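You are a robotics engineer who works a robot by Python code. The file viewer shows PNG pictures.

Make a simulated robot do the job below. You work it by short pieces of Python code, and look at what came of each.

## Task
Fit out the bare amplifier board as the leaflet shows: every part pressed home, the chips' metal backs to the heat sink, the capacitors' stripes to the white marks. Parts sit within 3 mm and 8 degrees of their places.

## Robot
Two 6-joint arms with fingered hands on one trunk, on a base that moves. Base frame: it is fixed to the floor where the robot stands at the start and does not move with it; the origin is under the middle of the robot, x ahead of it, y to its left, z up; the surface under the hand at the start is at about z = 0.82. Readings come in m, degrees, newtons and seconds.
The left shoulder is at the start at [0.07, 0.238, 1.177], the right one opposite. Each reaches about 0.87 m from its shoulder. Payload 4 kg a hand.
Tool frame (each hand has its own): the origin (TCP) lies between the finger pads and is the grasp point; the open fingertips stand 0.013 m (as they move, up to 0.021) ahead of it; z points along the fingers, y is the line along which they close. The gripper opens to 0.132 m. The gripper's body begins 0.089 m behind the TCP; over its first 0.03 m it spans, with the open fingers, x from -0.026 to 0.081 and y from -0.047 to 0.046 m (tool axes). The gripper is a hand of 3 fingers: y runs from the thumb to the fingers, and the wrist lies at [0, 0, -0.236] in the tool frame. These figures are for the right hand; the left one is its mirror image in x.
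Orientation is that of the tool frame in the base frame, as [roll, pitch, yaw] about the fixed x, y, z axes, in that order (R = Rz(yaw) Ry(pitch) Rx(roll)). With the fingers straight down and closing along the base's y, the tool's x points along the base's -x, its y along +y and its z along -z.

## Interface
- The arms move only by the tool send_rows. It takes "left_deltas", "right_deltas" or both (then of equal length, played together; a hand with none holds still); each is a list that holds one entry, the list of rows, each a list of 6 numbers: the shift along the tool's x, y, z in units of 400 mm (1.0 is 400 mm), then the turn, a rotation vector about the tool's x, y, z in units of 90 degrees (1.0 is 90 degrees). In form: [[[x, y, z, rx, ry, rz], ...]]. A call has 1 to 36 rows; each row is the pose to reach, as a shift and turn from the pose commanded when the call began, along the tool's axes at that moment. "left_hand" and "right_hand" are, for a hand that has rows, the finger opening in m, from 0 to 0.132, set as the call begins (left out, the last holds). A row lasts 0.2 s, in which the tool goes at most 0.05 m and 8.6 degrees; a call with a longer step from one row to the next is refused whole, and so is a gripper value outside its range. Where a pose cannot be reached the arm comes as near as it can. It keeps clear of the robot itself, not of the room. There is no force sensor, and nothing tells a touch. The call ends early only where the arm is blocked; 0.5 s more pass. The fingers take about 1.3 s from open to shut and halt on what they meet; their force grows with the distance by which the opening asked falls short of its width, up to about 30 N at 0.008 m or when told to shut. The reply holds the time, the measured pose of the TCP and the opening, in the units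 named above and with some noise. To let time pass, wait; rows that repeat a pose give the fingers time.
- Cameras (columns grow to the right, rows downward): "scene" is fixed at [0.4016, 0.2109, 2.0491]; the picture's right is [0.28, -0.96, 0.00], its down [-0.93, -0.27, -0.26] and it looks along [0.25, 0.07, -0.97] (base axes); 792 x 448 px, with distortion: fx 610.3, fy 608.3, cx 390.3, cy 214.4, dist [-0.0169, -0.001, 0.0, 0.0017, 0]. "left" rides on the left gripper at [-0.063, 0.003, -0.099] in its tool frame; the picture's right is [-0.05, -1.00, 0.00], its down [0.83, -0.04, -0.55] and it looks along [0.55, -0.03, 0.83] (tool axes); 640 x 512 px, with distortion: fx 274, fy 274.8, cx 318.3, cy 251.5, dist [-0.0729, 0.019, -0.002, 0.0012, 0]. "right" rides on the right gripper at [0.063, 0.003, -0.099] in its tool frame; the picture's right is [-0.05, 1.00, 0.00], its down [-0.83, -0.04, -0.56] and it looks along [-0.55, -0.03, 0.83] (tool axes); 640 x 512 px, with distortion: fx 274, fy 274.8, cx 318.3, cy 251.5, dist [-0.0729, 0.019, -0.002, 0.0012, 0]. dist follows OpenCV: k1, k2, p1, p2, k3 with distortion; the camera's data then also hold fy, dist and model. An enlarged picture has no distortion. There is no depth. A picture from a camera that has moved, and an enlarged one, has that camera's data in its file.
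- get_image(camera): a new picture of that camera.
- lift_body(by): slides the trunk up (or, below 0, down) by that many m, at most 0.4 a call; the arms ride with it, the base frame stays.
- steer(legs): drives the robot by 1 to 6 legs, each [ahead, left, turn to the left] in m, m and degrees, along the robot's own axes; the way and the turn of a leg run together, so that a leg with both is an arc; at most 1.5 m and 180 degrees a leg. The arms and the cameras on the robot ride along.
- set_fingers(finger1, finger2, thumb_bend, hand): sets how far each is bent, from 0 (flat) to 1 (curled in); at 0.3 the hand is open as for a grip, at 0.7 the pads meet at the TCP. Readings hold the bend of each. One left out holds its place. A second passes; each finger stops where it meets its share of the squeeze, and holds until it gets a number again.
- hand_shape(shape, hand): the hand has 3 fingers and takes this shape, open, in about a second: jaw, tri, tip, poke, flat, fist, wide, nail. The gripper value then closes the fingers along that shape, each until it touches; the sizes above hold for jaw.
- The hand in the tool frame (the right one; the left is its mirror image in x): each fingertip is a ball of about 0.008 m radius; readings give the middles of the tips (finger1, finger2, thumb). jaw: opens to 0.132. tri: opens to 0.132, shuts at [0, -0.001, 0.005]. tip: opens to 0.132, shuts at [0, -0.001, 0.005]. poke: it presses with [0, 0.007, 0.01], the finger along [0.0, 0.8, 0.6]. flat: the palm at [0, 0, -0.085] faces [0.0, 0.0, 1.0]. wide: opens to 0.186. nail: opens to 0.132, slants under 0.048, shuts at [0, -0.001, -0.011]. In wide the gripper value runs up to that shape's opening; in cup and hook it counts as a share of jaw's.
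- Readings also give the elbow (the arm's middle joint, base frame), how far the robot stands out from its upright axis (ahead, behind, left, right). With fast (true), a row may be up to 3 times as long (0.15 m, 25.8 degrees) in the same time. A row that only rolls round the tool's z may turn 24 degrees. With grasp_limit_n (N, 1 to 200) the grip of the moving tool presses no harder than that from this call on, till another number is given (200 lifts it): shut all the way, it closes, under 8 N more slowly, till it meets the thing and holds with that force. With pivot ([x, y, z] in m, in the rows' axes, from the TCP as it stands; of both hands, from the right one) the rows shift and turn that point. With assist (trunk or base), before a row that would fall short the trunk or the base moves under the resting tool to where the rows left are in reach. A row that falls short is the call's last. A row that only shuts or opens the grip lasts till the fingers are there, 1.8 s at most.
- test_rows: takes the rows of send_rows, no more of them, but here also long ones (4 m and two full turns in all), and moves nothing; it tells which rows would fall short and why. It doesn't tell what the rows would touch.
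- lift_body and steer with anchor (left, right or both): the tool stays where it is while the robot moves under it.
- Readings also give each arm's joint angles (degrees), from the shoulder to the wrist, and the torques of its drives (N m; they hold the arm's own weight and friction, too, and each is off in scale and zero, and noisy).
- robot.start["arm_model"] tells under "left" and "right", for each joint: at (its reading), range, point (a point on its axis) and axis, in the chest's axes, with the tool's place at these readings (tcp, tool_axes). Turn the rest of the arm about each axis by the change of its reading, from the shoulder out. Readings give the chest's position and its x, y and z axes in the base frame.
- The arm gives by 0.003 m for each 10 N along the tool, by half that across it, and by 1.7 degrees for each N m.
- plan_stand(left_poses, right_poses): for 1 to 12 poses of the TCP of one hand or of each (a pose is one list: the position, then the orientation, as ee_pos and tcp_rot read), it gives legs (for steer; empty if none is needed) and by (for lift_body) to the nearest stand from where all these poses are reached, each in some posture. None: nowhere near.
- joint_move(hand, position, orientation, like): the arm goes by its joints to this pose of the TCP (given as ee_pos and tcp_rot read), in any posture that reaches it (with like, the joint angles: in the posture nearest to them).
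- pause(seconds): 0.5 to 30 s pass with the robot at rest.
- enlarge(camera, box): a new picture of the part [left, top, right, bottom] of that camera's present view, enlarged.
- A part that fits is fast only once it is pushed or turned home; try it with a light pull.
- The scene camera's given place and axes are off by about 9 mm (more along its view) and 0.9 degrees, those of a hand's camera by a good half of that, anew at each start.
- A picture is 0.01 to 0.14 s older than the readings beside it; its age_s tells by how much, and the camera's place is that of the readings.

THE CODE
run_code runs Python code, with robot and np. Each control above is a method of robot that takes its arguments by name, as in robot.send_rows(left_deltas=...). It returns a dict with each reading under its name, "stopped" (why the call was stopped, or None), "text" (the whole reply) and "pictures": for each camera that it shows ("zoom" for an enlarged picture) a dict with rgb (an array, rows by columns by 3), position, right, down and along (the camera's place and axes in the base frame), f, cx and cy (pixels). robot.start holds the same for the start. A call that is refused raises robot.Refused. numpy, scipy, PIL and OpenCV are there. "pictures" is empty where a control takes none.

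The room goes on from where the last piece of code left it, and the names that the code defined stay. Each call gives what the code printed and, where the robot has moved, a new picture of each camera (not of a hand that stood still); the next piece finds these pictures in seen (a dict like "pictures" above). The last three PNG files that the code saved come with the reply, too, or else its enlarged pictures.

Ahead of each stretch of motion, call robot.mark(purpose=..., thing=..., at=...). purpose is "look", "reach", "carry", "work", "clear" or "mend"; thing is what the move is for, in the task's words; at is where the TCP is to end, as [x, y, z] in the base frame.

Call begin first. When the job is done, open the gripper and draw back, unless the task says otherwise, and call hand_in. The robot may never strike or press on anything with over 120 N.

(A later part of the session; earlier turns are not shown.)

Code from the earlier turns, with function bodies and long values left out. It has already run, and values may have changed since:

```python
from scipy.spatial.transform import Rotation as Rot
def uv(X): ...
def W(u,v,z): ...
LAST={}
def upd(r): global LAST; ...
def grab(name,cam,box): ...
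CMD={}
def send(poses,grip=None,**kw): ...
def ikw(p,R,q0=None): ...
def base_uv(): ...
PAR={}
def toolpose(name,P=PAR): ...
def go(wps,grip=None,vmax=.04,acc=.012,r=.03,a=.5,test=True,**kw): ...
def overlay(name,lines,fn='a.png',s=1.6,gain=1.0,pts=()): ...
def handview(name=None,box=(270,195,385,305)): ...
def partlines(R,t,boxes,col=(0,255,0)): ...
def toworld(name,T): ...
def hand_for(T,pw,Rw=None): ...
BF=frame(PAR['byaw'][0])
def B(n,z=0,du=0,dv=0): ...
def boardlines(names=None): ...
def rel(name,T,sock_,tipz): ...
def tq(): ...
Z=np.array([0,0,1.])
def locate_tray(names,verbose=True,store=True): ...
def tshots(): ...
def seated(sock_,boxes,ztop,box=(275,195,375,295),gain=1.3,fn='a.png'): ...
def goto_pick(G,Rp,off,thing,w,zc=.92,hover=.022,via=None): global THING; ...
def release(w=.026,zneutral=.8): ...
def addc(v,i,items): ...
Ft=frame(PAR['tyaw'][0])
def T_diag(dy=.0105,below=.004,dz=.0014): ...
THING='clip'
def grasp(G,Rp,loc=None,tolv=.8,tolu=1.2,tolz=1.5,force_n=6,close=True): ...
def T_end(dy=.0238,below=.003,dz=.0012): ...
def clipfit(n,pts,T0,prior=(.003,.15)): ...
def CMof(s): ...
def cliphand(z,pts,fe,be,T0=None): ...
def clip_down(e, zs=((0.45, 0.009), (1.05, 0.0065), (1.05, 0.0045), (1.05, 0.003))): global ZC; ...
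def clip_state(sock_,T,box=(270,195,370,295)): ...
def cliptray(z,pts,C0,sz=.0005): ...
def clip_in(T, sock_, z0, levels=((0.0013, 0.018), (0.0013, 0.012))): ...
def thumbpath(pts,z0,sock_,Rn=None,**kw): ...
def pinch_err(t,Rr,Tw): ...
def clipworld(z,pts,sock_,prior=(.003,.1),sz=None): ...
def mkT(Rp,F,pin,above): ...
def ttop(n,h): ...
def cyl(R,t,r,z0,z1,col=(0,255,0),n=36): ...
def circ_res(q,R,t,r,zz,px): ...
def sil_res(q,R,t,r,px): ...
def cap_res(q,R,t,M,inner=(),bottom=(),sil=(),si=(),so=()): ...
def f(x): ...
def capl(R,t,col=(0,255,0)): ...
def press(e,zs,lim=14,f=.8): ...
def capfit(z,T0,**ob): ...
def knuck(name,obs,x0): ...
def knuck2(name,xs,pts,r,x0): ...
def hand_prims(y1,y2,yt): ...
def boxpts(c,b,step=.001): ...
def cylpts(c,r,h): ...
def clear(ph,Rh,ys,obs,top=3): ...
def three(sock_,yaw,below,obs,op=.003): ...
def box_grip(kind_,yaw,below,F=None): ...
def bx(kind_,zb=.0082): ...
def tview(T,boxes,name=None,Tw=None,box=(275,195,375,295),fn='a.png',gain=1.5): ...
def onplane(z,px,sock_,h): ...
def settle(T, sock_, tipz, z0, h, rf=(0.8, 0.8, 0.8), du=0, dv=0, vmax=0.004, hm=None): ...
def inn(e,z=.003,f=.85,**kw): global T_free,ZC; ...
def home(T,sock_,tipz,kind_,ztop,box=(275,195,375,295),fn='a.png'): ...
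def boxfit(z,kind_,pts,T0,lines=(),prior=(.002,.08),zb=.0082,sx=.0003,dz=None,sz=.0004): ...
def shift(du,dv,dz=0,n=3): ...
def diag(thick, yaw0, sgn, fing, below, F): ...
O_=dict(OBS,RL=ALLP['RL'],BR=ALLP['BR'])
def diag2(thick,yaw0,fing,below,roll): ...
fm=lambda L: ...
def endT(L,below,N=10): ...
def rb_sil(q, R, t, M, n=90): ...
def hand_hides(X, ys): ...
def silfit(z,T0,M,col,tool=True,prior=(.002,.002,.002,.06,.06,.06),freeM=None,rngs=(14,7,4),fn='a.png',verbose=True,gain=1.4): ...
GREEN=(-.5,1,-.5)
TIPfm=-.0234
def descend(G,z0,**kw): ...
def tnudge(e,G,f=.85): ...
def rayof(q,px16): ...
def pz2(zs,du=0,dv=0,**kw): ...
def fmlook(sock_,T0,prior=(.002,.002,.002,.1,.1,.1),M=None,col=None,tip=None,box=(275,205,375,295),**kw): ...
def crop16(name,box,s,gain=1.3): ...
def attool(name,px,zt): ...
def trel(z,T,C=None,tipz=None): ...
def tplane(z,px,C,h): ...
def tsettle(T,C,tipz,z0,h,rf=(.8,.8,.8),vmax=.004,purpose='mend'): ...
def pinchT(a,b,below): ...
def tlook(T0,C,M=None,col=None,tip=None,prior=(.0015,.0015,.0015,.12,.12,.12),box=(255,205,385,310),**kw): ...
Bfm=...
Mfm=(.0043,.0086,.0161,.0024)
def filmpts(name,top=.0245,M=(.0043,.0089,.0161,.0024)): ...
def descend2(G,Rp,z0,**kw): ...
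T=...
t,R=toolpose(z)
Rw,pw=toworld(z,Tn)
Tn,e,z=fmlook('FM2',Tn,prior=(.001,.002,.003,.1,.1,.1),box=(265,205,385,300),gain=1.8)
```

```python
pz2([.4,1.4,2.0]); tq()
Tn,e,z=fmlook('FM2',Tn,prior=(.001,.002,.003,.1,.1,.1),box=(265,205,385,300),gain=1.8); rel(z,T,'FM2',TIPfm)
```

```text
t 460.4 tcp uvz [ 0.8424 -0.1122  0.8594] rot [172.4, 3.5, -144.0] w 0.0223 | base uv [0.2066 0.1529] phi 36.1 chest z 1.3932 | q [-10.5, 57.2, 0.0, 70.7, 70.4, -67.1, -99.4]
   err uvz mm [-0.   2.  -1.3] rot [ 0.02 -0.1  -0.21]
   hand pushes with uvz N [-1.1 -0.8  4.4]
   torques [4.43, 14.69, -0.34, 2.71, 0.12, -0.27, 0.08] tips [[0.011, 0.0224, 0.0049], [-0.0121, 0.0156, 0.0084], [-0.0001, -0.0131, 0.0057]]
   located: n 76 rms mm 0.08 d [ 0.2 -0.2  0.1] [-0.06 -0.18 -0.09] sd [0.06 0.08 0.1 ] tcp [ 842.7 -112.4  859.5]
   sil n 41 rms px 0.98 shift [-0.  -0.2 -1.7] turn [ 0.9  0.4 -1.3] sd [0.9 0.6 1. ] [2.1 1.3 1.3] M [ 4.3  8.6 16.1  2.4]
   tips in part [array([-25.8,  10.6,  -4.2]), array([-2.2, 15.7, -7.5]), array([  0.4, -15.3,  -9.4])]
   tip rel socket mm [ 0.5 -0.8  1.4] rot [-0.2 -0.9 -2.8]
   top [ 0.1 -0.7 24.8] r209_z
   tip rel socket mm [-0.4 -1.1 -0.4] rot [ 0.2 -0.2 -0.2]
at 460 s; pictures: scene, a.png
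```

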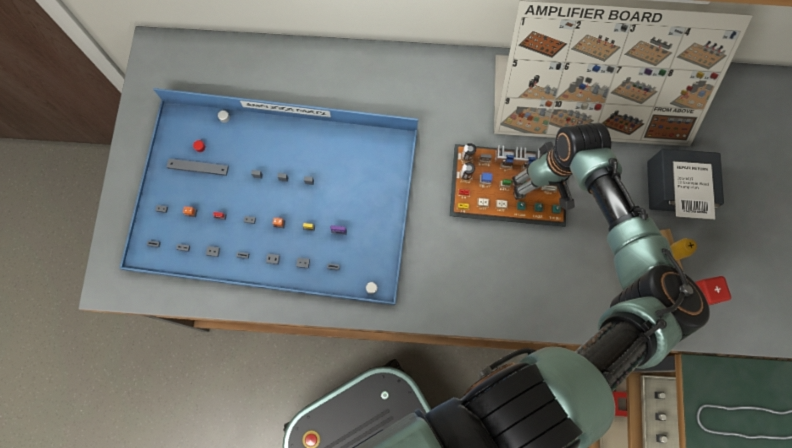

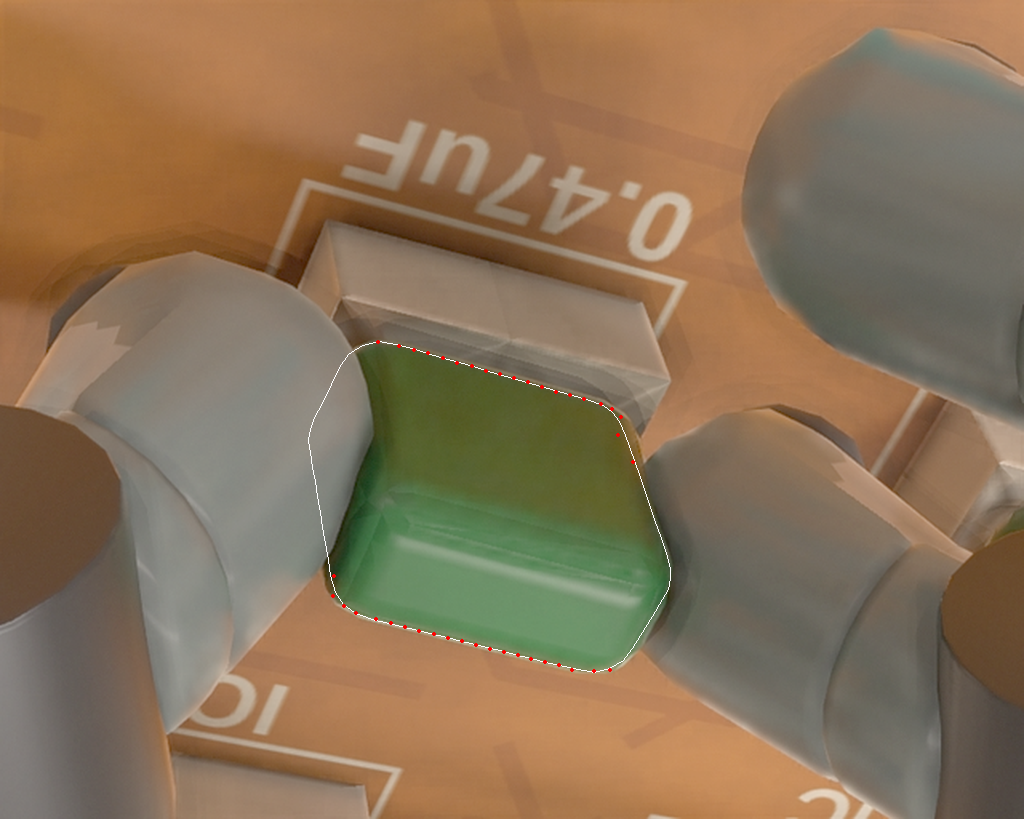

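```python
t,R=toolpose(z); O_['FM2']=filmpts('FM2')
for w in (.0245,.026):
    y=w/2+.009; print(w,clear(t-Z*.001,R,(y+.003,y,-y+.001),O_,top=3))
for k in ('C3','IC3','sink'):
    X=(O_[k]-B('TN'))@BF*1000; print(k,X.min(0).round(1),X.max(0).round(1))
X=(O_['C3']-B('TN'))@BF*1000
for z0 in range(16,56,4):
    m=(X[:,2]>=z0)&(X[:,2]<z0+4)
    if m.any(): print(z0,X[m,0].min().round(1),X[m,0].max().round(1),np.abs(X[m,1]).max().round(1))
Ob={k:v for k,v in O_.items()}
def three_T(thick,yc,below,yaw0,tilt=0,sink=.0017):
    h=thick/2+.008-sink; yf=yc+h; yt=yc-h; zf=np.interp(yf,[-.008,0,.008,.016],[-.002,.002,.005,.0056]); zt=.0042
    a=np.array([0,yt,zt]); b=np.array([0,yf,zf]); e=(b-a)/np.linalg.norm(b-a); e=Rot.from_euler('x',tilt,degrees=True).apply(e); up=-Z-e*(-Z@e); up/=np.linalg.norm(up)
    M=np.stack([e,np.cross(up,e),up],1)@Rot.from_euler('z',-yaw0,degrees=True).as_matrix()
    return (M,(a+b)/2+up*below),yf,yt
for yc in (0,-.004,-.008,-.012):
    for tilt in (0,-5):
        T3,yf,yt=three_T(.0064,yc,.004,180,tilt); ph,Rh=hand_for(T3,B('TN',.032)); print(yc,tilt,np.round(Rot.from_matrix(Rh).as_euler('xyz',degrees=True),1),clear(ph,Rh,(yf,yf,yt),Ob,top=2),clear(ph,Rh,(yf+.004,yf+.004,yt-.003),Ob,top=1))
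```

```text
0.0245 [(np.float64(2.7), 'FM1', 'f2 tip'), (np.float64(3.0), 'FM2', 'f2 tip'), (np.float64(12.7), 'C3', 'th pip')]
0.026 [(np.float64(2.4), 'FM1', 'f2 tip'), (np.float64(3.7), 'FM2', 'f2 tip'), (np.float64(12.6), 'C3', 'th pip')]
C3 [35.9 -6.9 17. ] [51.5  6.9 52.2]
IC3 [ 38.7 -10.    8. ] [43.3 10.  23. ]
sink [ 44. -25.   8.] [ 72.  115.   37.6]
16 36.1 38.5 6.9
20 36.1 38.5 6.9
24 36.1 51.5 6.9
28 36.1 51.5 6.9
32 36.1 51.5 6.9
36 35.9 51.5 6.9
40 35.9 51.1 6.9
44 41.8 45.2 6.7
48 41.8 45.2 6.7
52 41.8 45.2 6.7
0 0 [177.3   0.  -78.6] [(np.float64(2.4), 'C3', 'th mid'), (np.float64(14.0), 'sink', 'th mid')] [(np.float64(0.7), 'C3', 'th mid')]
0 -5 [-177.7    0.   -78.6] [(np.float64(6.4), 'C3', 'th mid'), (np.float64(17.2), 'sink', 'th mid')] [(np.float64(4.6), 'C3', 'th mid')]
-0.004 0 [-179.6    0.   -78.6] [(np.float64(5.4), 'C3', 'th mid'), (np.float64(16.0), 'sink', 'th mid')] [(np.float64(3.5), 'C3', 'th mid')]
-0.004 -5 [-174.6   -0.   -78.6] [(np.float64(9.2), 'C3', 'th mid'), (np.float64(18.9), 'sink', 'th mid')] [(np.float64(7.3), 'C3', 'th mid')]
-0.008 0 [-175.1    0.   -78.6] [(np.float64(9.1), 'C3', 'th mid'), (np.float64(18.4), 'sink', 'th mid')] [(np.float64(7.1), 'C3', 'th mid')]
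-0.008 -5 [-170.1    0.   -78.6] [(np.float64(12.0), 'C3', 'th mid'), (np.float64(20.5), 'FM2', 'f2 tip')] [(np.float64(9.6), 'C3', 'th mid')]
-0.012 0 [-169.7    0.   -78.6] [(np.float64(11.7), 'C3', 'th mid'), (np.float64(20.4), 'FM2', 'f2 tip')] [(np.float64(9.3), 'C3', 'th mid')]
-0.012 -5 [-164.7    0.   -78.6] [(np.float64(14.0), 'C3', 'th mid'), (np.float64(20.3), 'FM2', 'f2 tip')] [(np.float64(11.6), 'C3', 'th tip')]
at 460 s; pictures: none, as the robot has not moved
```

```python
release(.0255,0.); tq()
z1=seated('FM2',Bfm[:1],.0245,box=(275,195,385,285),gain=1.6,fn='b.png')
HTN=.0319; Ttn,yf,yt=three_T(.0066,-.006,.0045,180); print(Ttn,yf,yt)
Btn=[(-.0033,.0033,-.0148,.0148,-.0236,0)]
Cg=ttop('tone',HTN); G,Rp=hand_for(Ttn,Cg,Ft); print(uv(G))
goto_pick(G,Rp,.12,'tone module',.032,zc=.935,hover=.02)
t,R=locate_tray(tshots()); z=tview(Ttn,Btn,Tw=(Ft,Cg),box=(255,180,385,295))
```

```text
t 461.5 tcp uvz [ 0.8423 -0.1121  0.8597] rot [172.4, 3.5, -144.0] w 0.028 | base uv [0.2065 0.1528] phi 36.1 chest z 1.3934 | q [-10.3, 57.1, 0.0, 70.5, 70.3, -67.2, -99.5]
   err uvz mm [-0.2  2.2  1. ] rot [ 0.02 -0.1  -0.21]
   torques [4.36, 12.39, -0.29, 2.45, 0.04, -0.04, 0.04] tips [[0.012, 0.0274, 0.0055], [-0.0118, 0.0225, 0.0056], [0.0, -0.0236, 0.0039]]
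   located: n 86 rms mm 0.08 d [ 0.2 -0.2  0.2] [-0.06 -0.19 -0.1 ] sd [0.06 0.06 0.1 ] tcp [ 842.5 -112.4  859.9]
   view r210_z
(array([[-0.    , -1.    ,  0.    ],
       [-0.999 ,  0.    , -0.0442],
       [ 0.0442, -0.    , -0.999 ]]), array([ 0.    , -0.0062, -0.0007])) 0.0036000000000000008 -0.015600000000000001
[0.7111 0.2685 0.8555]
t 465.8 tcp uvz [0.7092 0.2716 0.8768] rot [-177.3, -0.3, -80.1] w 0.0311 | base uv [0.2066 0.1529] phi 36.1 chest z 1.3932 | q [9.6, -7.0, 0.0, 90.8, -8.7, -98.3, -142.9]
   err uvz mm [-2.   3.1  1.3] rot [-0.3  -0.16 -0.02]
   tray: n 36 rms mm 0.07 d [-0.6  0.9 -1.5] [ 0.03  0.   -0.07] sd [0.14 0.15 0.24] tcp [708.6 272.5 875.3]
at 466 s; pictures: scene, right, b.png, a.png
```

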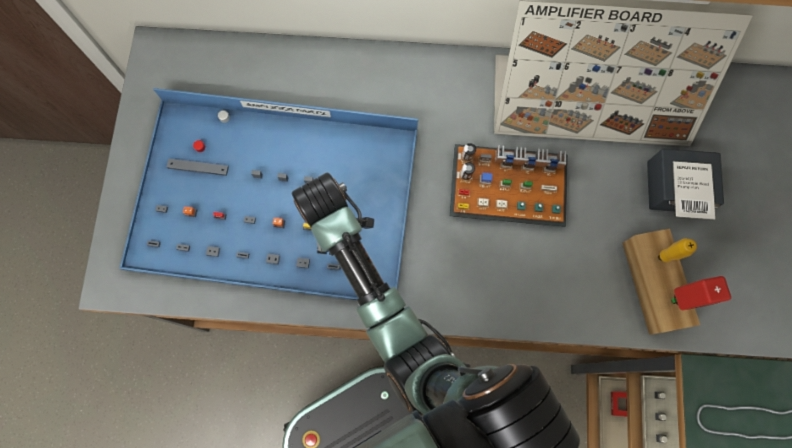

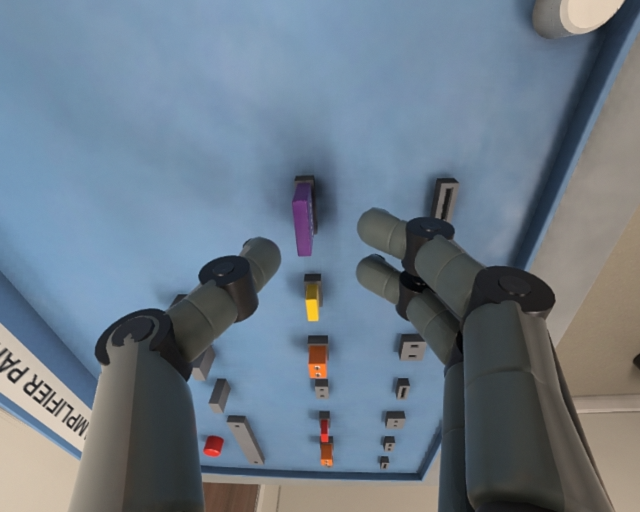

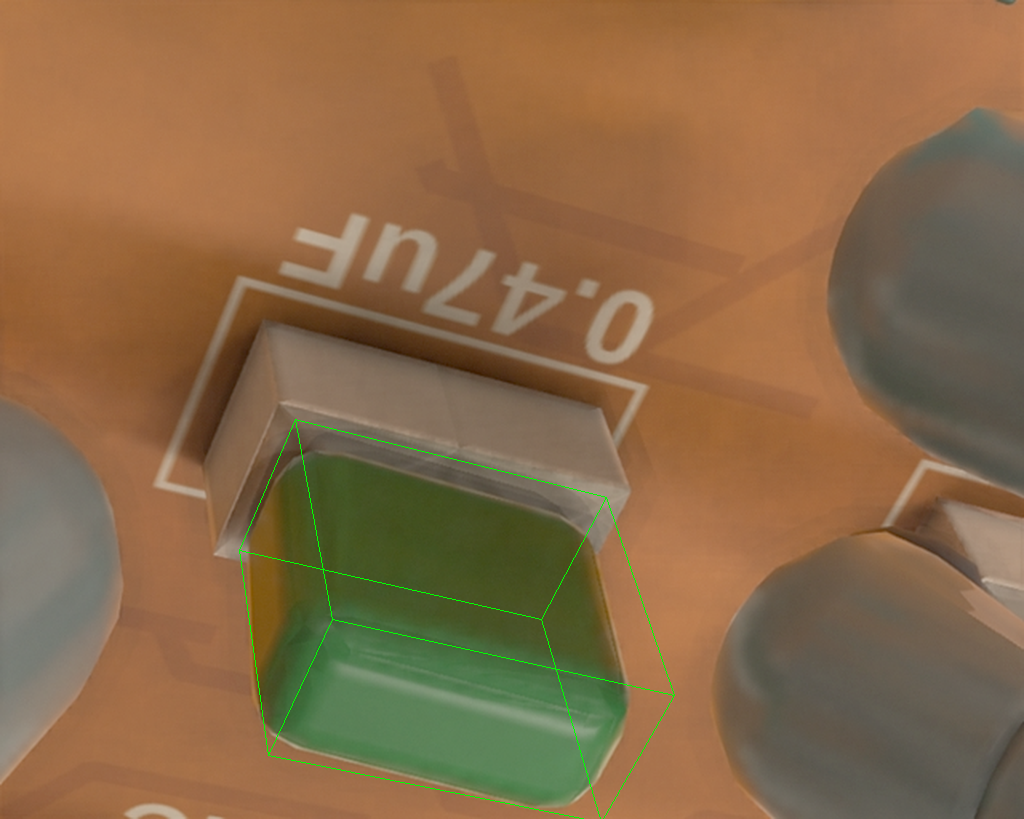

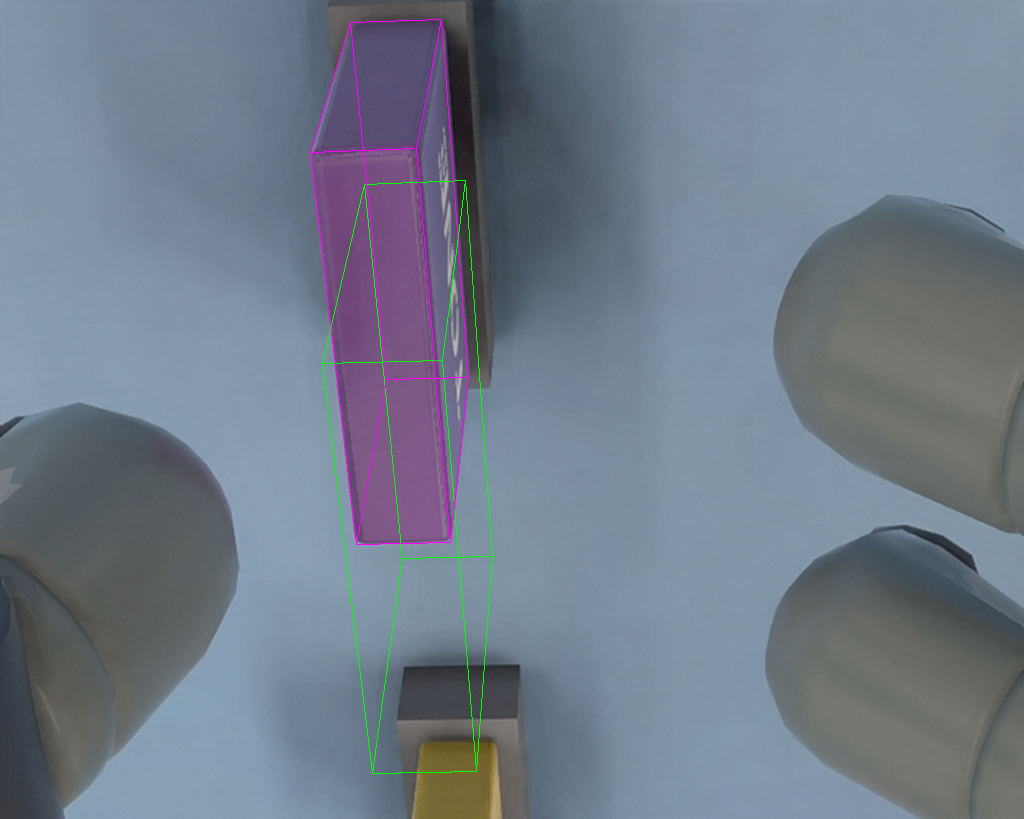

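```python
e,t,R=descend2(G,Rp,z,grasp_limit_n=12); z=tview(Ttn,Btn,Tw=(Ft,Cg),box=(255,190,385,305)); tq()
```

```text
t 468.0 tcp uvz [0.713  0.2664 0.8554] rot [-177.4, 0.2, -80.2] w 0.0311 | base uv [0.2066 0.1529] phi 36.1 chest z 1.3932 | q [9.3, -5.4, 0.0, 87.6, -6.7, -94.7, -142.4]
   err uvz mm [-0.7  2.  -0.3] rot [-0.08 -0.22 -0.2 ]
   tray: n 26 rms mm 0.06 d [-0.3  1.2 -0.7] [-0.    0.01 -0.01] sd [0.13 0.15 0.26] tcp [712.7 267.6 854.7]
   off [ 1.5 -0.9 -0.9]
   torques [8.43, -1.69, -0.26, 5.83, -0.02, -0.12, 0.02] tips [[0.0119, 0.0242, 0.006], [-0.0116, 0.0238, 0.0046], [-0.0002, -0.0251, 0.0037]]
at 468 s; pictures: scene, right, a.png
```

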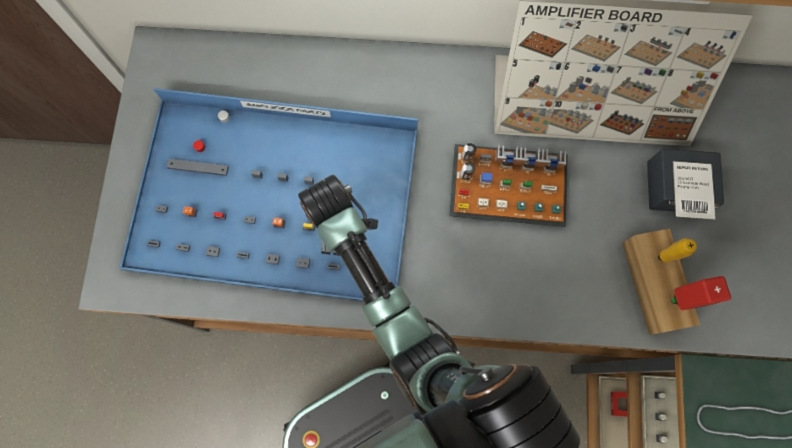

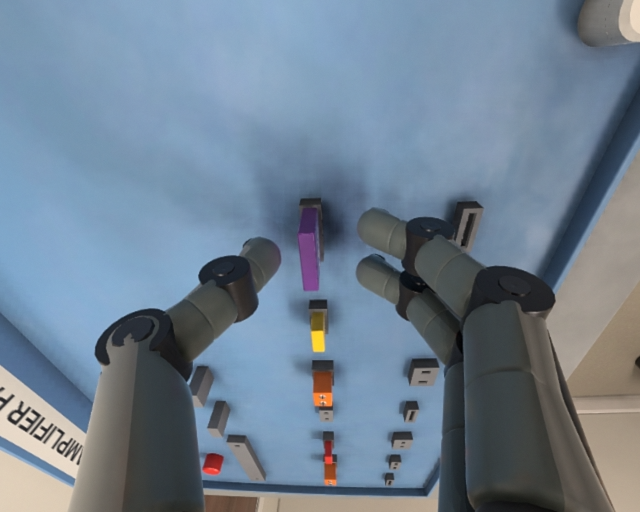

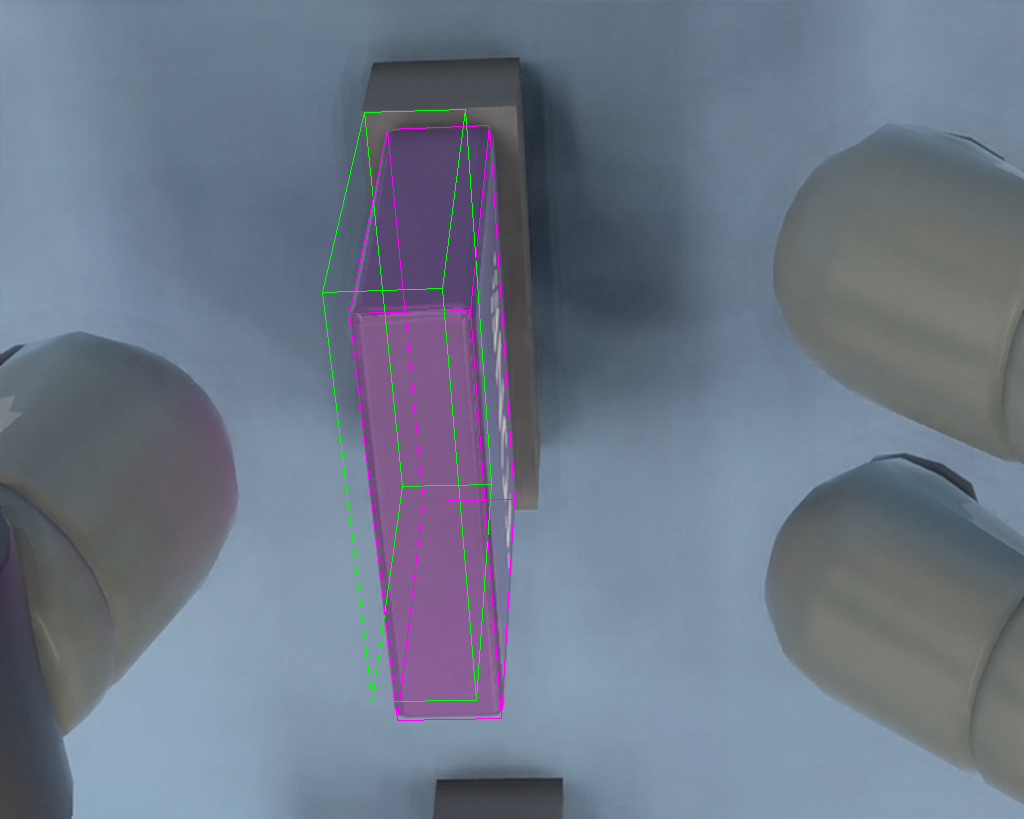

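```python
r=upd(robot.set_fingers(finger1=.77,finger2=.77,thumb_bend=.664,hand='right')); print(r['right_bend'],r['right_gripper_width']); tq()
t,R=locate_tray(tshots()); T=(R.T@Ft,R.T@(Cg-t)); z=tview(T,Btn,box=(255,190,385,305)); print(T)
```

```text
[0.74, 0.74, 0.66] 0.0091
   torques [8.93, -2.19, -0.31, 5.65, -0.08, -0.11, 0.04] tips [[0.0124, 0.0023, -0.0006], [-0.0119, 0.0031, -0.0019], [-0.0002, -0.0177, 0.0051]]
   tray: n 28 rms mm 0.06 d [-0.5  1.2 -0.9] [-0.   -0.   -0.01] sd [0.18 0.17 0.31] tcp [712.8 267.4 854.4]
(array([[-0.0022, -1.    , -0.0034],
       [-0.999 ,  0.0023, -0.0454],
       [ 0.0454,  0.0033, -0.999 ]]), array([-0.001 , -0.0046, -0.0019]))
at 469 s; pictures: scene, right, a.png
```

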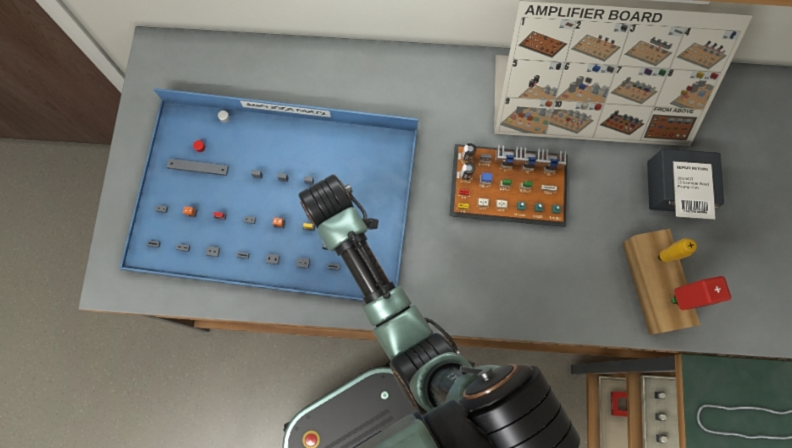

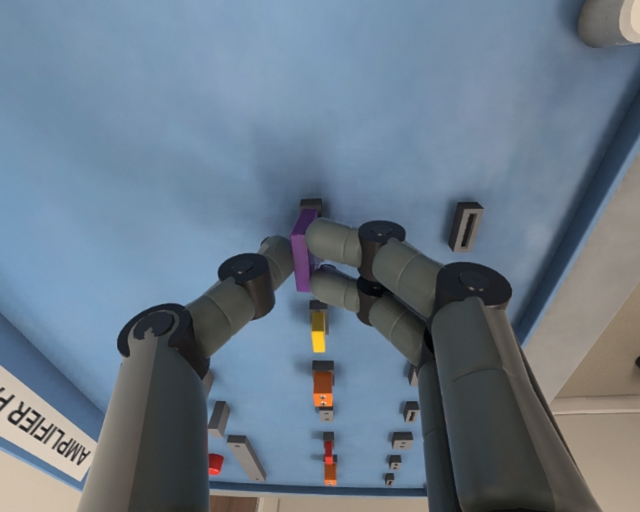

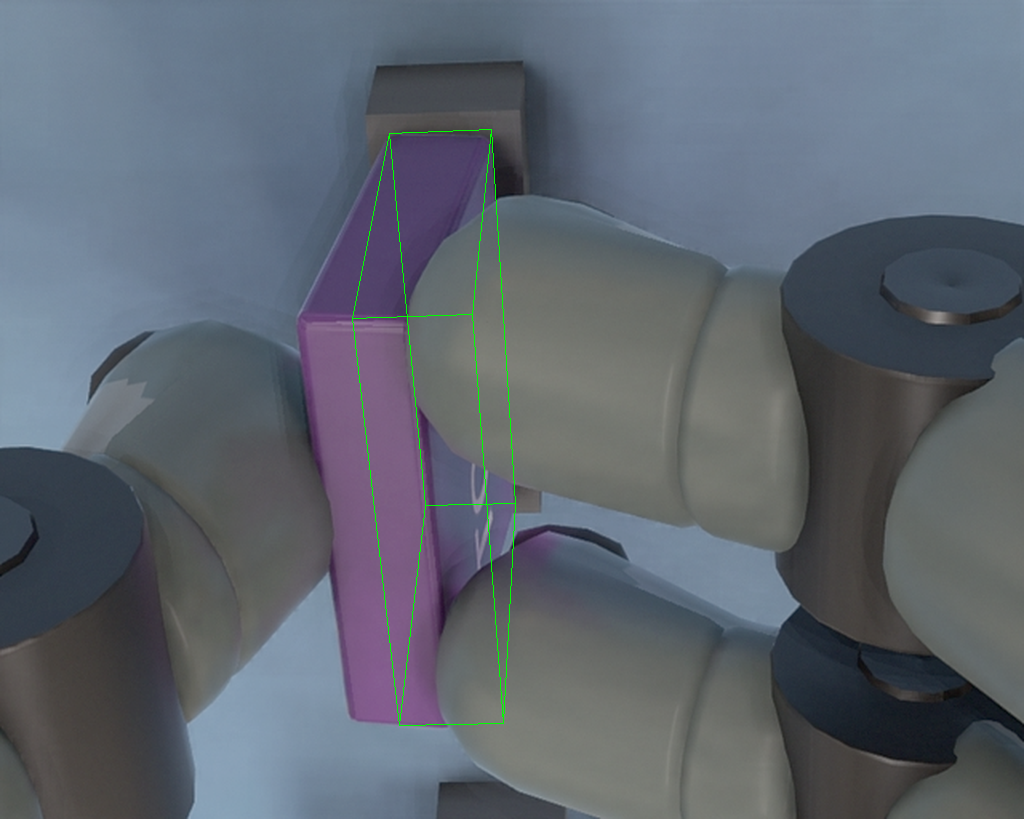

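```python
PAR['b_tone']=np.array([.0033,.0148,HTN]); T0=T
T=boxfit(z,'tone',{'t+-':(298,316),'t++':(351,721),'b+-':(390,133),'b--':(492,134)},T0,lines=[('t--','t-+',[(424,430),(436,520),(443,585)])],prior=(.004,.2),zb=.0083,sx=.0004)
overlay(z,partlines(*toworld(z,T),Btn),'a.png',gain=1.6); Rw,pw=toworld(z,T); print(np.degrees(Rot.from_matrix(Ft.T@Rw).as_rotvec()).round(1),(Ft.T@(pw-Cg)*1000).round(1))
ys=[x[1] for x in LAST['right_fingertips']]
```

```text
res [-0.  -0.1  0.7  0.2  0.4 -0.3 -0.4  0.1  1.  -0.6 -1.  -0.  -0.8  0.  -0.7 -0.  -0.  -0.1]
t mm [-1.1 -7.6 -1.7] sd [0.2 0.1 0.4] rot sd [0.3 0.4 0.3]
turn (part axes) [0.1 7.5 0.1] shift [ 3.1  0.  -0.1] tips [array([ -9.6, -13.5,  -2.8]), array([-10.6,  10.8,  -1.7]), array([11.1, -0.9, -4.9])]
[0.1 7.5 0.1] [ 3.1  0.  -0.1]
at 469 s; pictures: a.png
```

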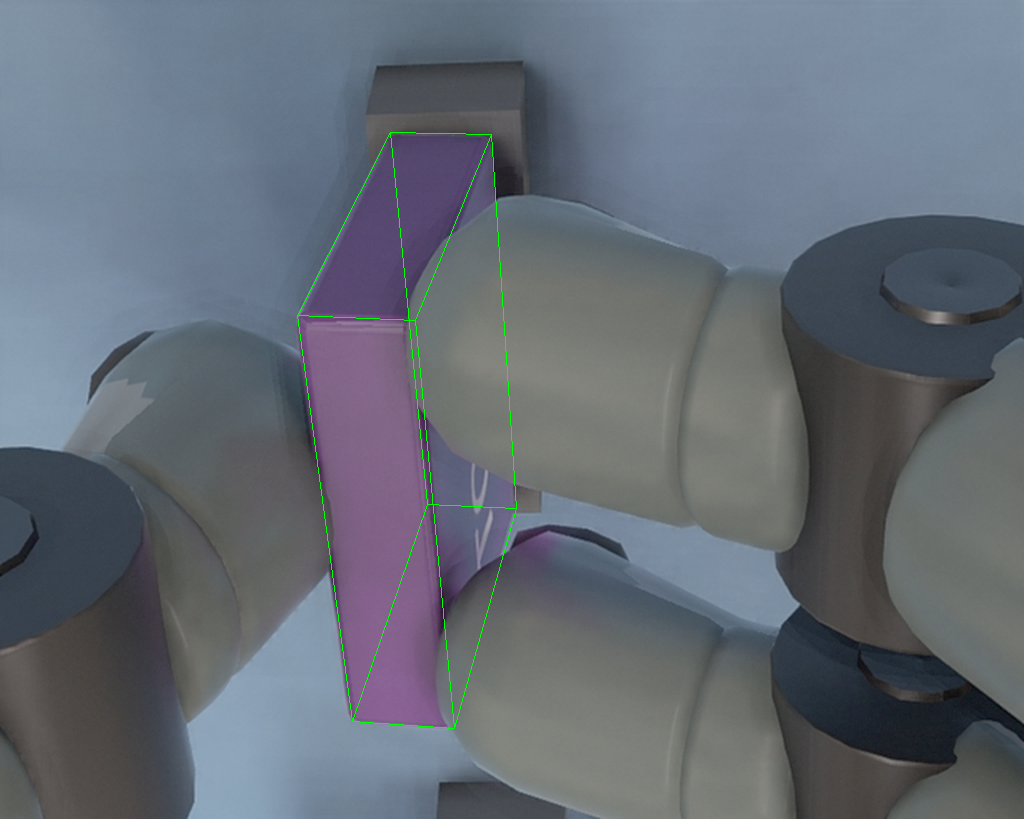

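```python
a=np.array([0,-.0138,.0043]); b=np.array([0,.0062,.0024]); e_=(b-a)/np.linalg.norm(b-a); up=-Z-e_*(-Z@e_); up/=np.linalg.norm(up)
Ttn=(np.stack([e_,np.cross(up,e_),up],1)@Rot.from_euler('z',-180,degrees=True).as_matrix(),(a+b)/2+up*.006); print(Ttn)
ph,Rh=hand_for(Ttn,B('TN',.032)); print(clear(ph,Rh,(.0062,.0062,-.0138),O_,top=2),clear(ph,Rh,(.018,.018,-.0185),O_,top=2))
G,Rp=hand_for(Ttn,Cg,Ft); t,R=toolpose(z); print(uv(G-t)*1000,np.degrees(Rot.from_matrix(Rp@R.T).magnitude()))
robot.mark(purpose='mend',thing=THING,at=list(G))
p=CMD['p'].copy(); R0=CMD['R']; d=G-t; rv_=Rot.from_matrix(Rp@R.T).as_rotvec()
send([(p,R0)]*2+[(p+d*s,Rot.from_rotvec(rv_*s).as_matrix()@R0) for s in (.3,.7,1)],grip=.028)
t,R=locate_tray(tshots()); e=Ft.T@(t-G)*1000; print('off',e.round(1)); z=tview(Ttn,Btn,Tw=(Ft,Cg),box=(255,190,385,305)); tq()
```

```text
(array([[-0.    , -1.    ,  0.    ],
       [-0.9955,  0.    , -0.0946],
       [ 0.0946, -0.    , -0.9955]]), array([ 0.    , -0.0044, -0.0026]))
[(np.float64(7.3), 'C3', 'th mid'), (np.float64(17.0), 'sink', 'th mid')] [(np.float64(4.4), 'C3', 'th mid'), (np.float64(13.4), 'sink', 'th mid')]
[ 0.41    1.0217 -0.924 ] 2.835740173896402
t 471.5 tcp uvz [0.7142 0.2669 0.8546] rot [-175.0, -0.2, -79.8] w 0.0278 | base uv [0.2066 0.1529] phi 36.1 chest z 1.3932 | q [8.3, -6.8, 0.0, 88.5, -9.9, -92.9, -143.0]
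   err uvz mm [ 0.1  1.5 -0.2] rot [-0.26  0.2   0.08]
   tray: n 26 rms mm 0.06 d [-0.7  2.  -0.5] [-0.   -0.01  0.01] sd [0.16 0.15 0.3 ] tcp [713.5 268.9 854.1]
off [0.3 0.5 0.6]
   torques [8.16, -2.75, -0.3, 6.01, -0.24, 0.03, 0.02] tips [[0.0131, 0.0208, 0.0054], [-0.0121, 0.0219, 0.0052], [0.0006, -0.0241, 0.0048]]
at 472 s; pictures: scene, right, a.png
```

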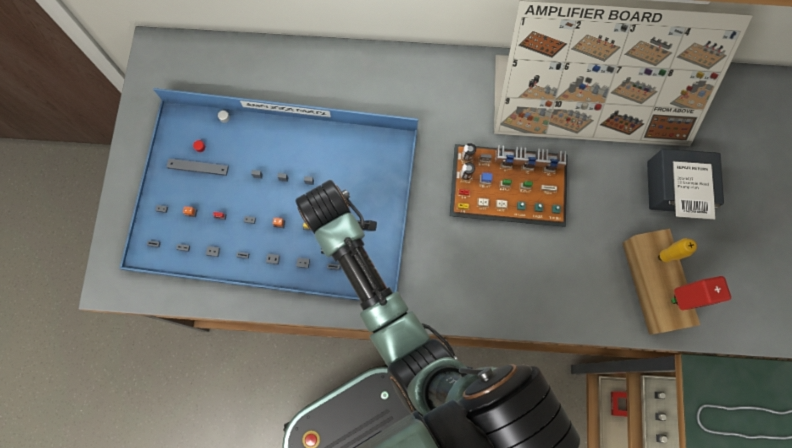

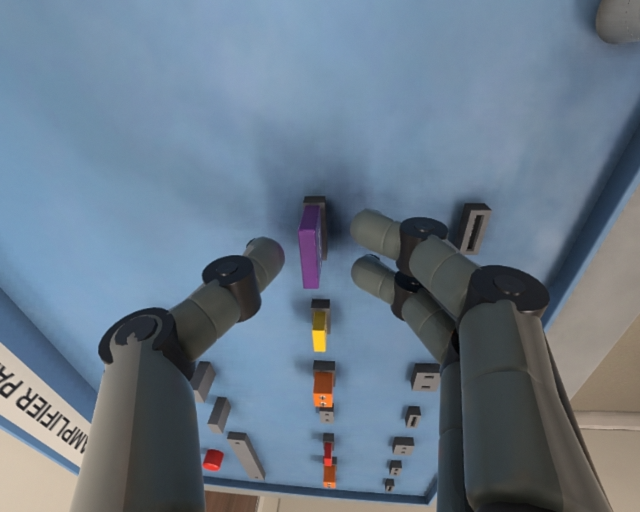

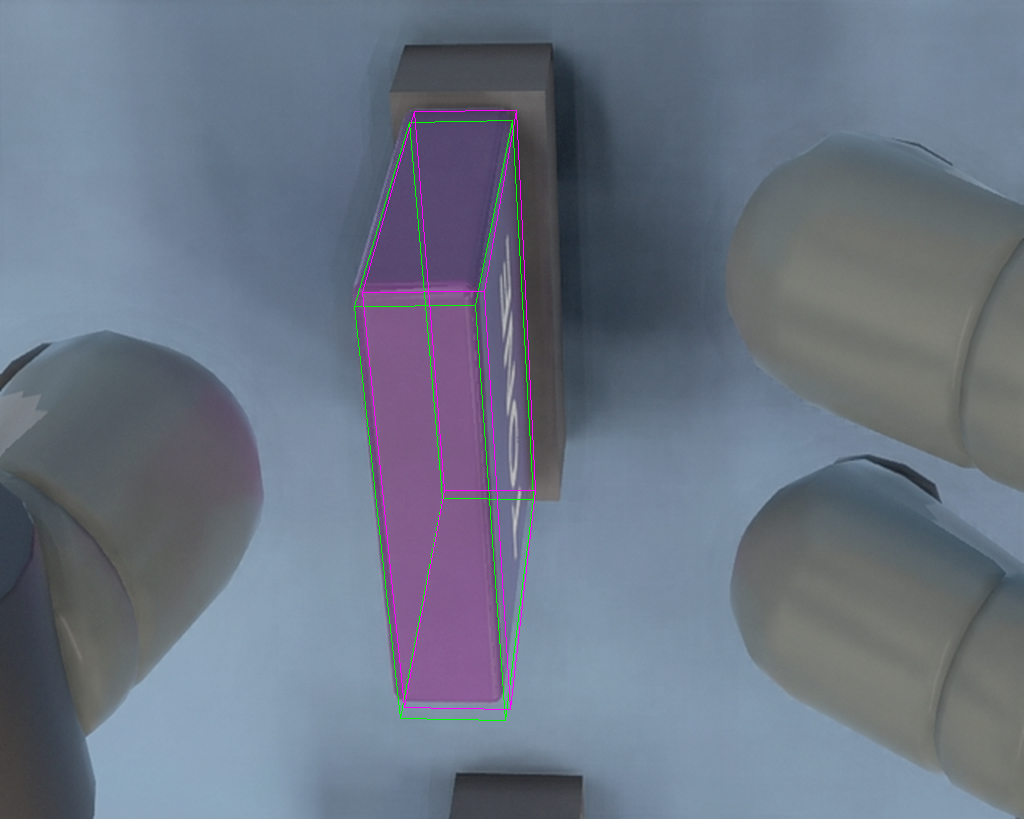

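```python
r=upd(robot.set_fingers(finger1=.75,finger2=.75,thumb_bend=.686,hand='right')); print(r['right_bend'],r['right_gripper_width']); tq()
t,R=locate_tray(tshots()); T=(R.T@Ft,R.T@(Cg-t)); z=tview(T,Btn,box=(255,190,385,305),gain=1.7); print(T)
```

```text
[0.72, 0.72, 0.68] 0.0083
   torques [8.53, -2.18, -0.32, 5.63, -0.06, -0.1, 0.04] tips [[0.0115, 0.0054, 0.0008], [-0.0125, 0.0049, 0.0004], [0.0005, -0.0151, 0.0051]]
   tray: n 31 rms mm 0.06 d [-0.7  2.  -0.5] [-0.   -0.01  0.02] sd [0.17 0.17 0.31] tcp [713.7 268.7 854.1]
(array([[ 0.0054, -1.    ,  0.0035],
       [-0.9962, -0.0057, -0.0874],
       [ 0.0874, -0.003 , -0.9962]]), array([ 0.0003, -0.0038, -0.0021]))
at 473 s; pictures: scene, right, a.png
```

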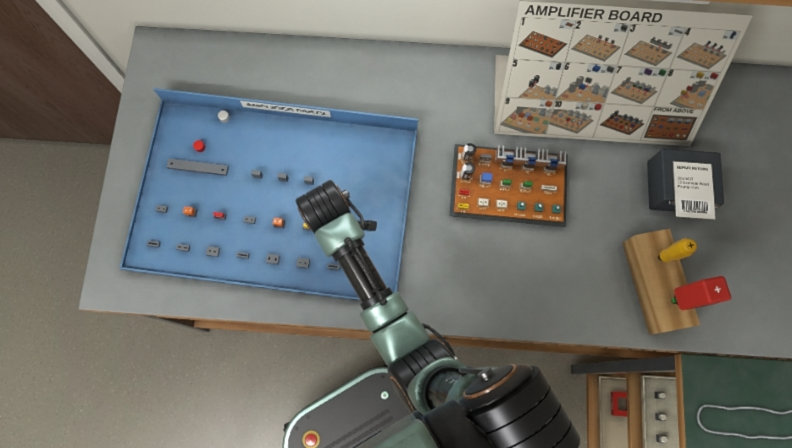

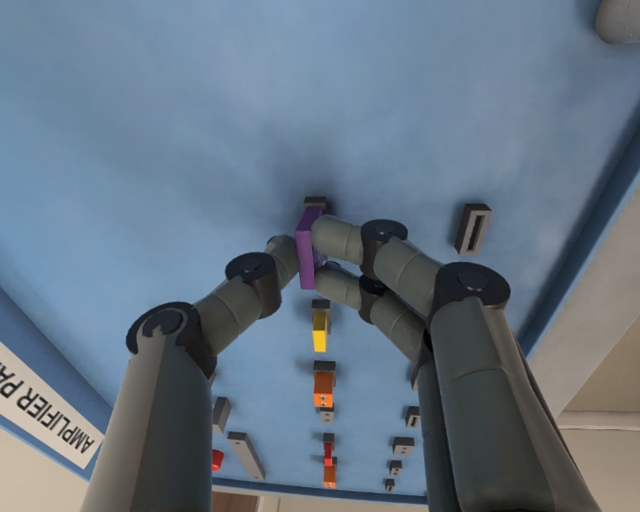

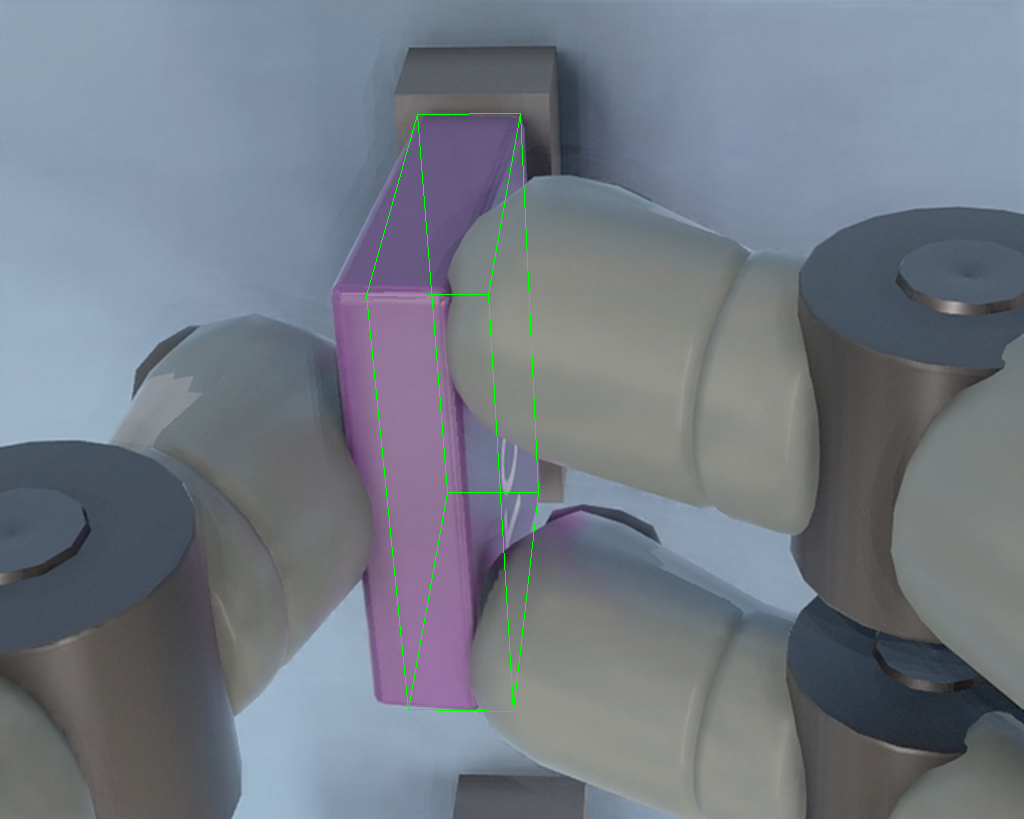

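```python
T=boxfit(z,'tone',{'t+-':(332,290),'t--':(450,295),'t++':(376,703),'b+-':(417,114),'b--':(523,116)},T,prior=(.004,.2),zb=.0083,sx=.0004)
p=CMD['p'].copy(); R=CMD['R']; d=Ft@np.array([.0006,0,0]); robot.mark(purpose='carry',thing=THING,at=list((p+d)*[1,1,0]+Z*.93))
go([(p+d+Z*.009,R),((p+d)*[1,1,0]+Z*.93,R)],vmax=.018,acc=.003,a=0,r=.002,test=False); tq(); print(LAST['right_bend'])
z=handview(box=(255,185,385,300)); overlay(z,partlines(*toworld(z,T),Btn),'a.png',gain=1.6)
```

```text
res [-0.1 -0.   0.2 -0.  -0.   0.3  1.2 -0.3 -1.2  0.  -0.  -0.5  0.2 -0.4 -0.   0.  -0.2]
t mm [ 0.2 -5.8 -1.5] sd [0.2 0.1 0.4] rot sd [0.3 0.3 0.3]
turn (part axes) [ 0.3  5.  -0.1] shift [ 2.1  0.1 -0.4] tips [array([-10.6, -11.4,  -4.1]), array([-10.3,  12.6,  -3.8]), array([10.3, -0.3, -4.9])]
t 475.1 tcp uvz [0.7156 0.2688 0.9305] rot [-175.0, -0.2, -79.8] w 0.0074 | base uv [0.2066 0.1529] phi 36.1 chest z 1.3932 | q [10.3, -8.3, 0.0, 99.8, -11.9, -105.8, -145.4]
   err uvz mm [0.9 3.4 0.5] rot [-0.26  0.2   0.08]
   torques [9.37, -2.84, -0.3, 5.53, -0.2, -0.13, 0.03] tips [[0.0118, 0.0032, -0.0006], [-0.0128, 0.0029, 0.0014], [-0.0004, -0.0165, 0.0047]]
[0.73, 0.73, 0.67]
at 475 s; pictures: scene, right, a.png
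```

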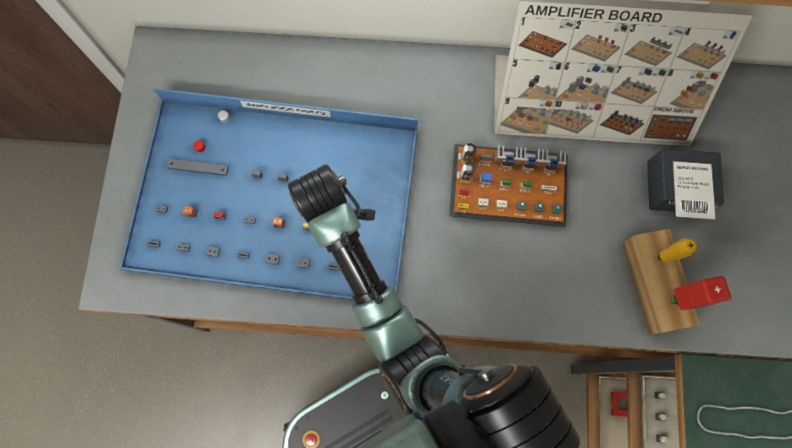

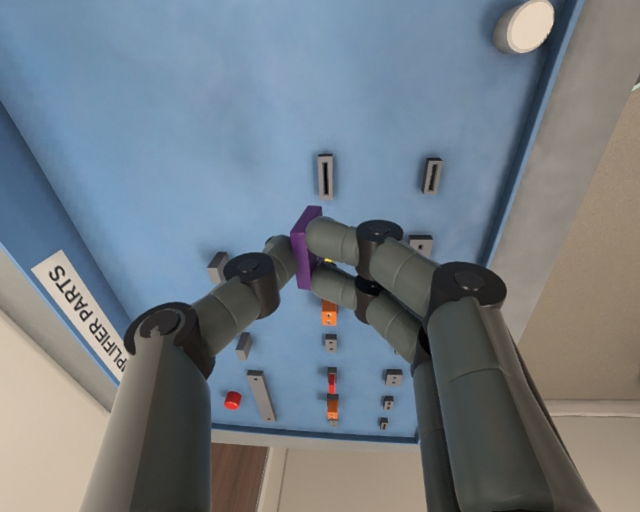

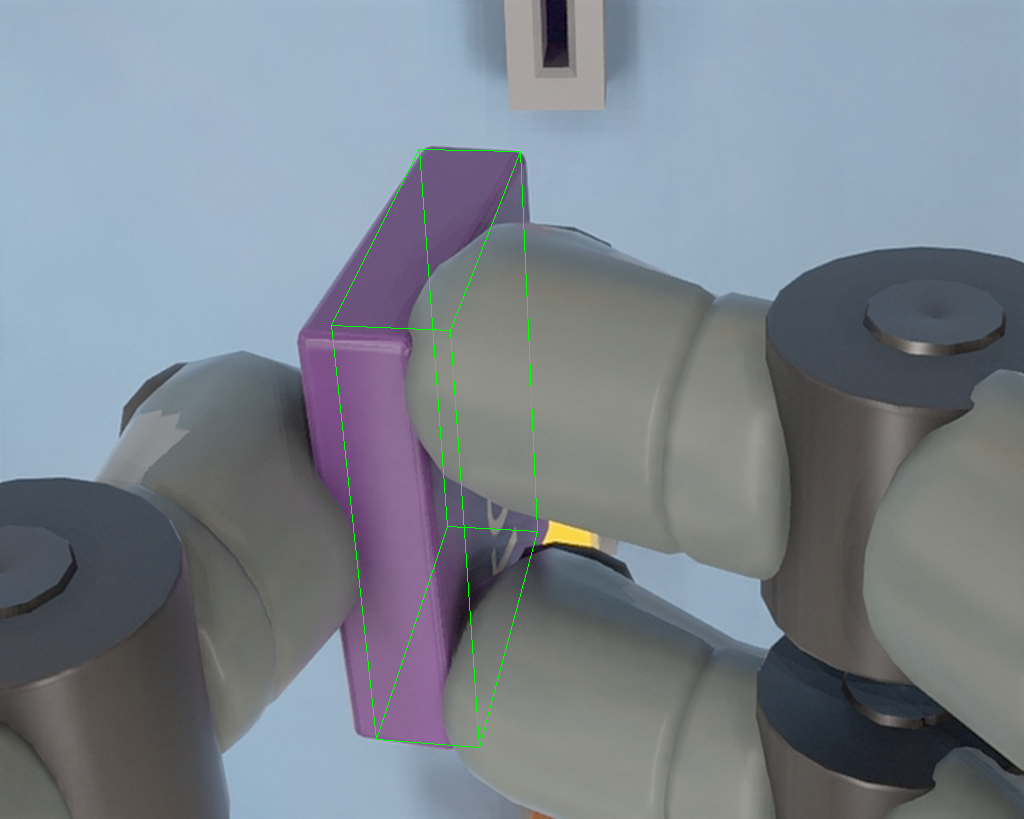

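```python
T=boxfit(z,'tone',{'t+-':(297,335),'t--':(413,341),'t++':(356,736),'b+-':(423,146),'b--':(527,151)},T,prior=(.004,.2),zb=.0083,sx=.0004)
TIPtn=-(HTN-.0008)
def hand_prims2(ph,Rh,obs,top=3,tips=None):
    # clearance with the measured fingertip places (curled fingers included)
    tips=np.array(LAST['right_fingertips'] if tips is None else tips); out=[]
    P=[]
    for nm,tp in (('f1',tips[0]),('f2',tips[1])):
        pip=np.array([tp[0],.0438+(tp[1]-.016)*.45,-.042]); v=pip-tp; L=np.linalg.norm(v); l1,l2=.0215,.0285
        x=(l1**2-l2**2+L**2)/(2*L); h=np.sqrt(max(l1**2-x**2,0)); n=np.array([0,-v[2],v[1]])/L; dip=tp+v/L*x+n*h
        P+=[(nm+' tip',tp,dip,.0085),(nm+' mid',dip,pip,.009)]
    tp=tips[2]; pip=np.array([0,-.047+(tp[1]+.0163)*.5,-.043]); dip=tp+[0,-.0106-max(0,tp[1]+.0163)*.2,-.0197]; P+=[('th tip',tp,dip,.0088),('th mid',dip,pip,.0095)]
    for nm,pts in obs.items():
        X=(pts-ph)@Rh; best=(1,'')
        for n_,a,b,r in P:
            t=np.clip((X-a)@(b-a)/((b-a)@(b-a)),0,1); best=min(best,(np.linalg.norm(X-a-t[:,None]*(b-a),axis=1).min()-r,n_))
        out.append((round(float(best[0])*1000,1),nm,best[1]))
    return sorted(out)[:top]
def cylpts(c,r,z0,z1): return np.array([c+[r*np.cos(a)*s,r*np.sin(a)*s,zz] for a in np.linspace(0,6.28,16) for zz in np.linspace(z0,z1,6) for s in (1,.5)])
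def boxpts(name,a,b,z0,z1): return np.array(np.meshgrid(np.linspace(-a,a,9),np.linspace(-b,b,11),np.linspace(z0,z1,7))).reshape(3,-1).T@BF.T+B(name)
for k in ('K1','K2','K3'): O_[k]=np.r_[cylpts(B(k),.0033,.008,.0175),boxpts(k,.008,.008,0,.009)]
ph,Rh=hand_for(T,B('TN',.032)); print(Rot.from_matrix(Rh).as_euler('xyz',degrees=True),uv(ph)); print(hand_prims2(ph,Rh,O_,5))
```

```text
res [ 0.2 -1.  -0.1  0.9  0.2  0.4  0.9 -0.3 -1.1  0.1 -0.  -0.4 -0.1 -0.5  0.1 -0.1 -0.2]
t mm [ 0.1 -7.5 -1.8] sd [0.2 0.1 0.4] rot sd [0.3 0.3 0.3]
turn (part axes) [-1.9  5.7  0.7] shift [1.6 0.1 0.6] tips [array([-10. , -11.5,  -4.3]), array([-9.1, 13.1, -5.6]), array([10.4,  0.6, -3.8])]
[-164.2573    1.344   -78.9047] [ 0.8417 -0.1551  0.865 ]
[(12.9, 'C3', 'th mid'), (17.3, 'K3', 'f1 mid'), (17.7, 'K2', 'f2 mid'), (18.7, 'FM2', 'f2 tip'), (19.9, 'IC3', 'th tip')]
at 475 s; pictures: none, as the robot has not moved
```

```python
now=base_uv()[0][1]
for bv in (.153,.1,.05,0.0):
    for hh in (0,.06):
        print(bv,hh,np.round(ikw(ph+Z*hh+W(0,now-bv,0)-W(0,0,0),Rh)[0] if isinstance(ikw(ph,Rh),tuple) else ikw(ph+Z*hh+W(0,now-bv,0)-W(0,0,0),Rh),1))
```

```text
0.153 0 [ -34.1   69.5    0.    85.1   62.1  -40.6 -142. ]
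0.153 0.06 [ -46.9   90.     0.    89.2   76.1  -33.8 -132.9]
0.1 0 [ -25.1   61.1    0.    89.3   51.1  -51.4 -138.8]
0.1 0.06 [ -44.7   90.     0.    97.5   64.5  -36.2 -119.2]
0.05 0 [ -17.1   52.3    0.    91.7   42.1  -61.  -138.4]
0.05 0.06 [ -24.6   68.3    0.   100.9   51.8  -58.6 -127.4]
0.0 0 [ -10.    43.1    0.    92.7   33.6  -69.  -139.4]
0.0 0.06 [ -12.8   53.6    0.   101.9   41.2  -72.7 -131.9]
at 475 s; pictures: none, as the robot has not moved
```

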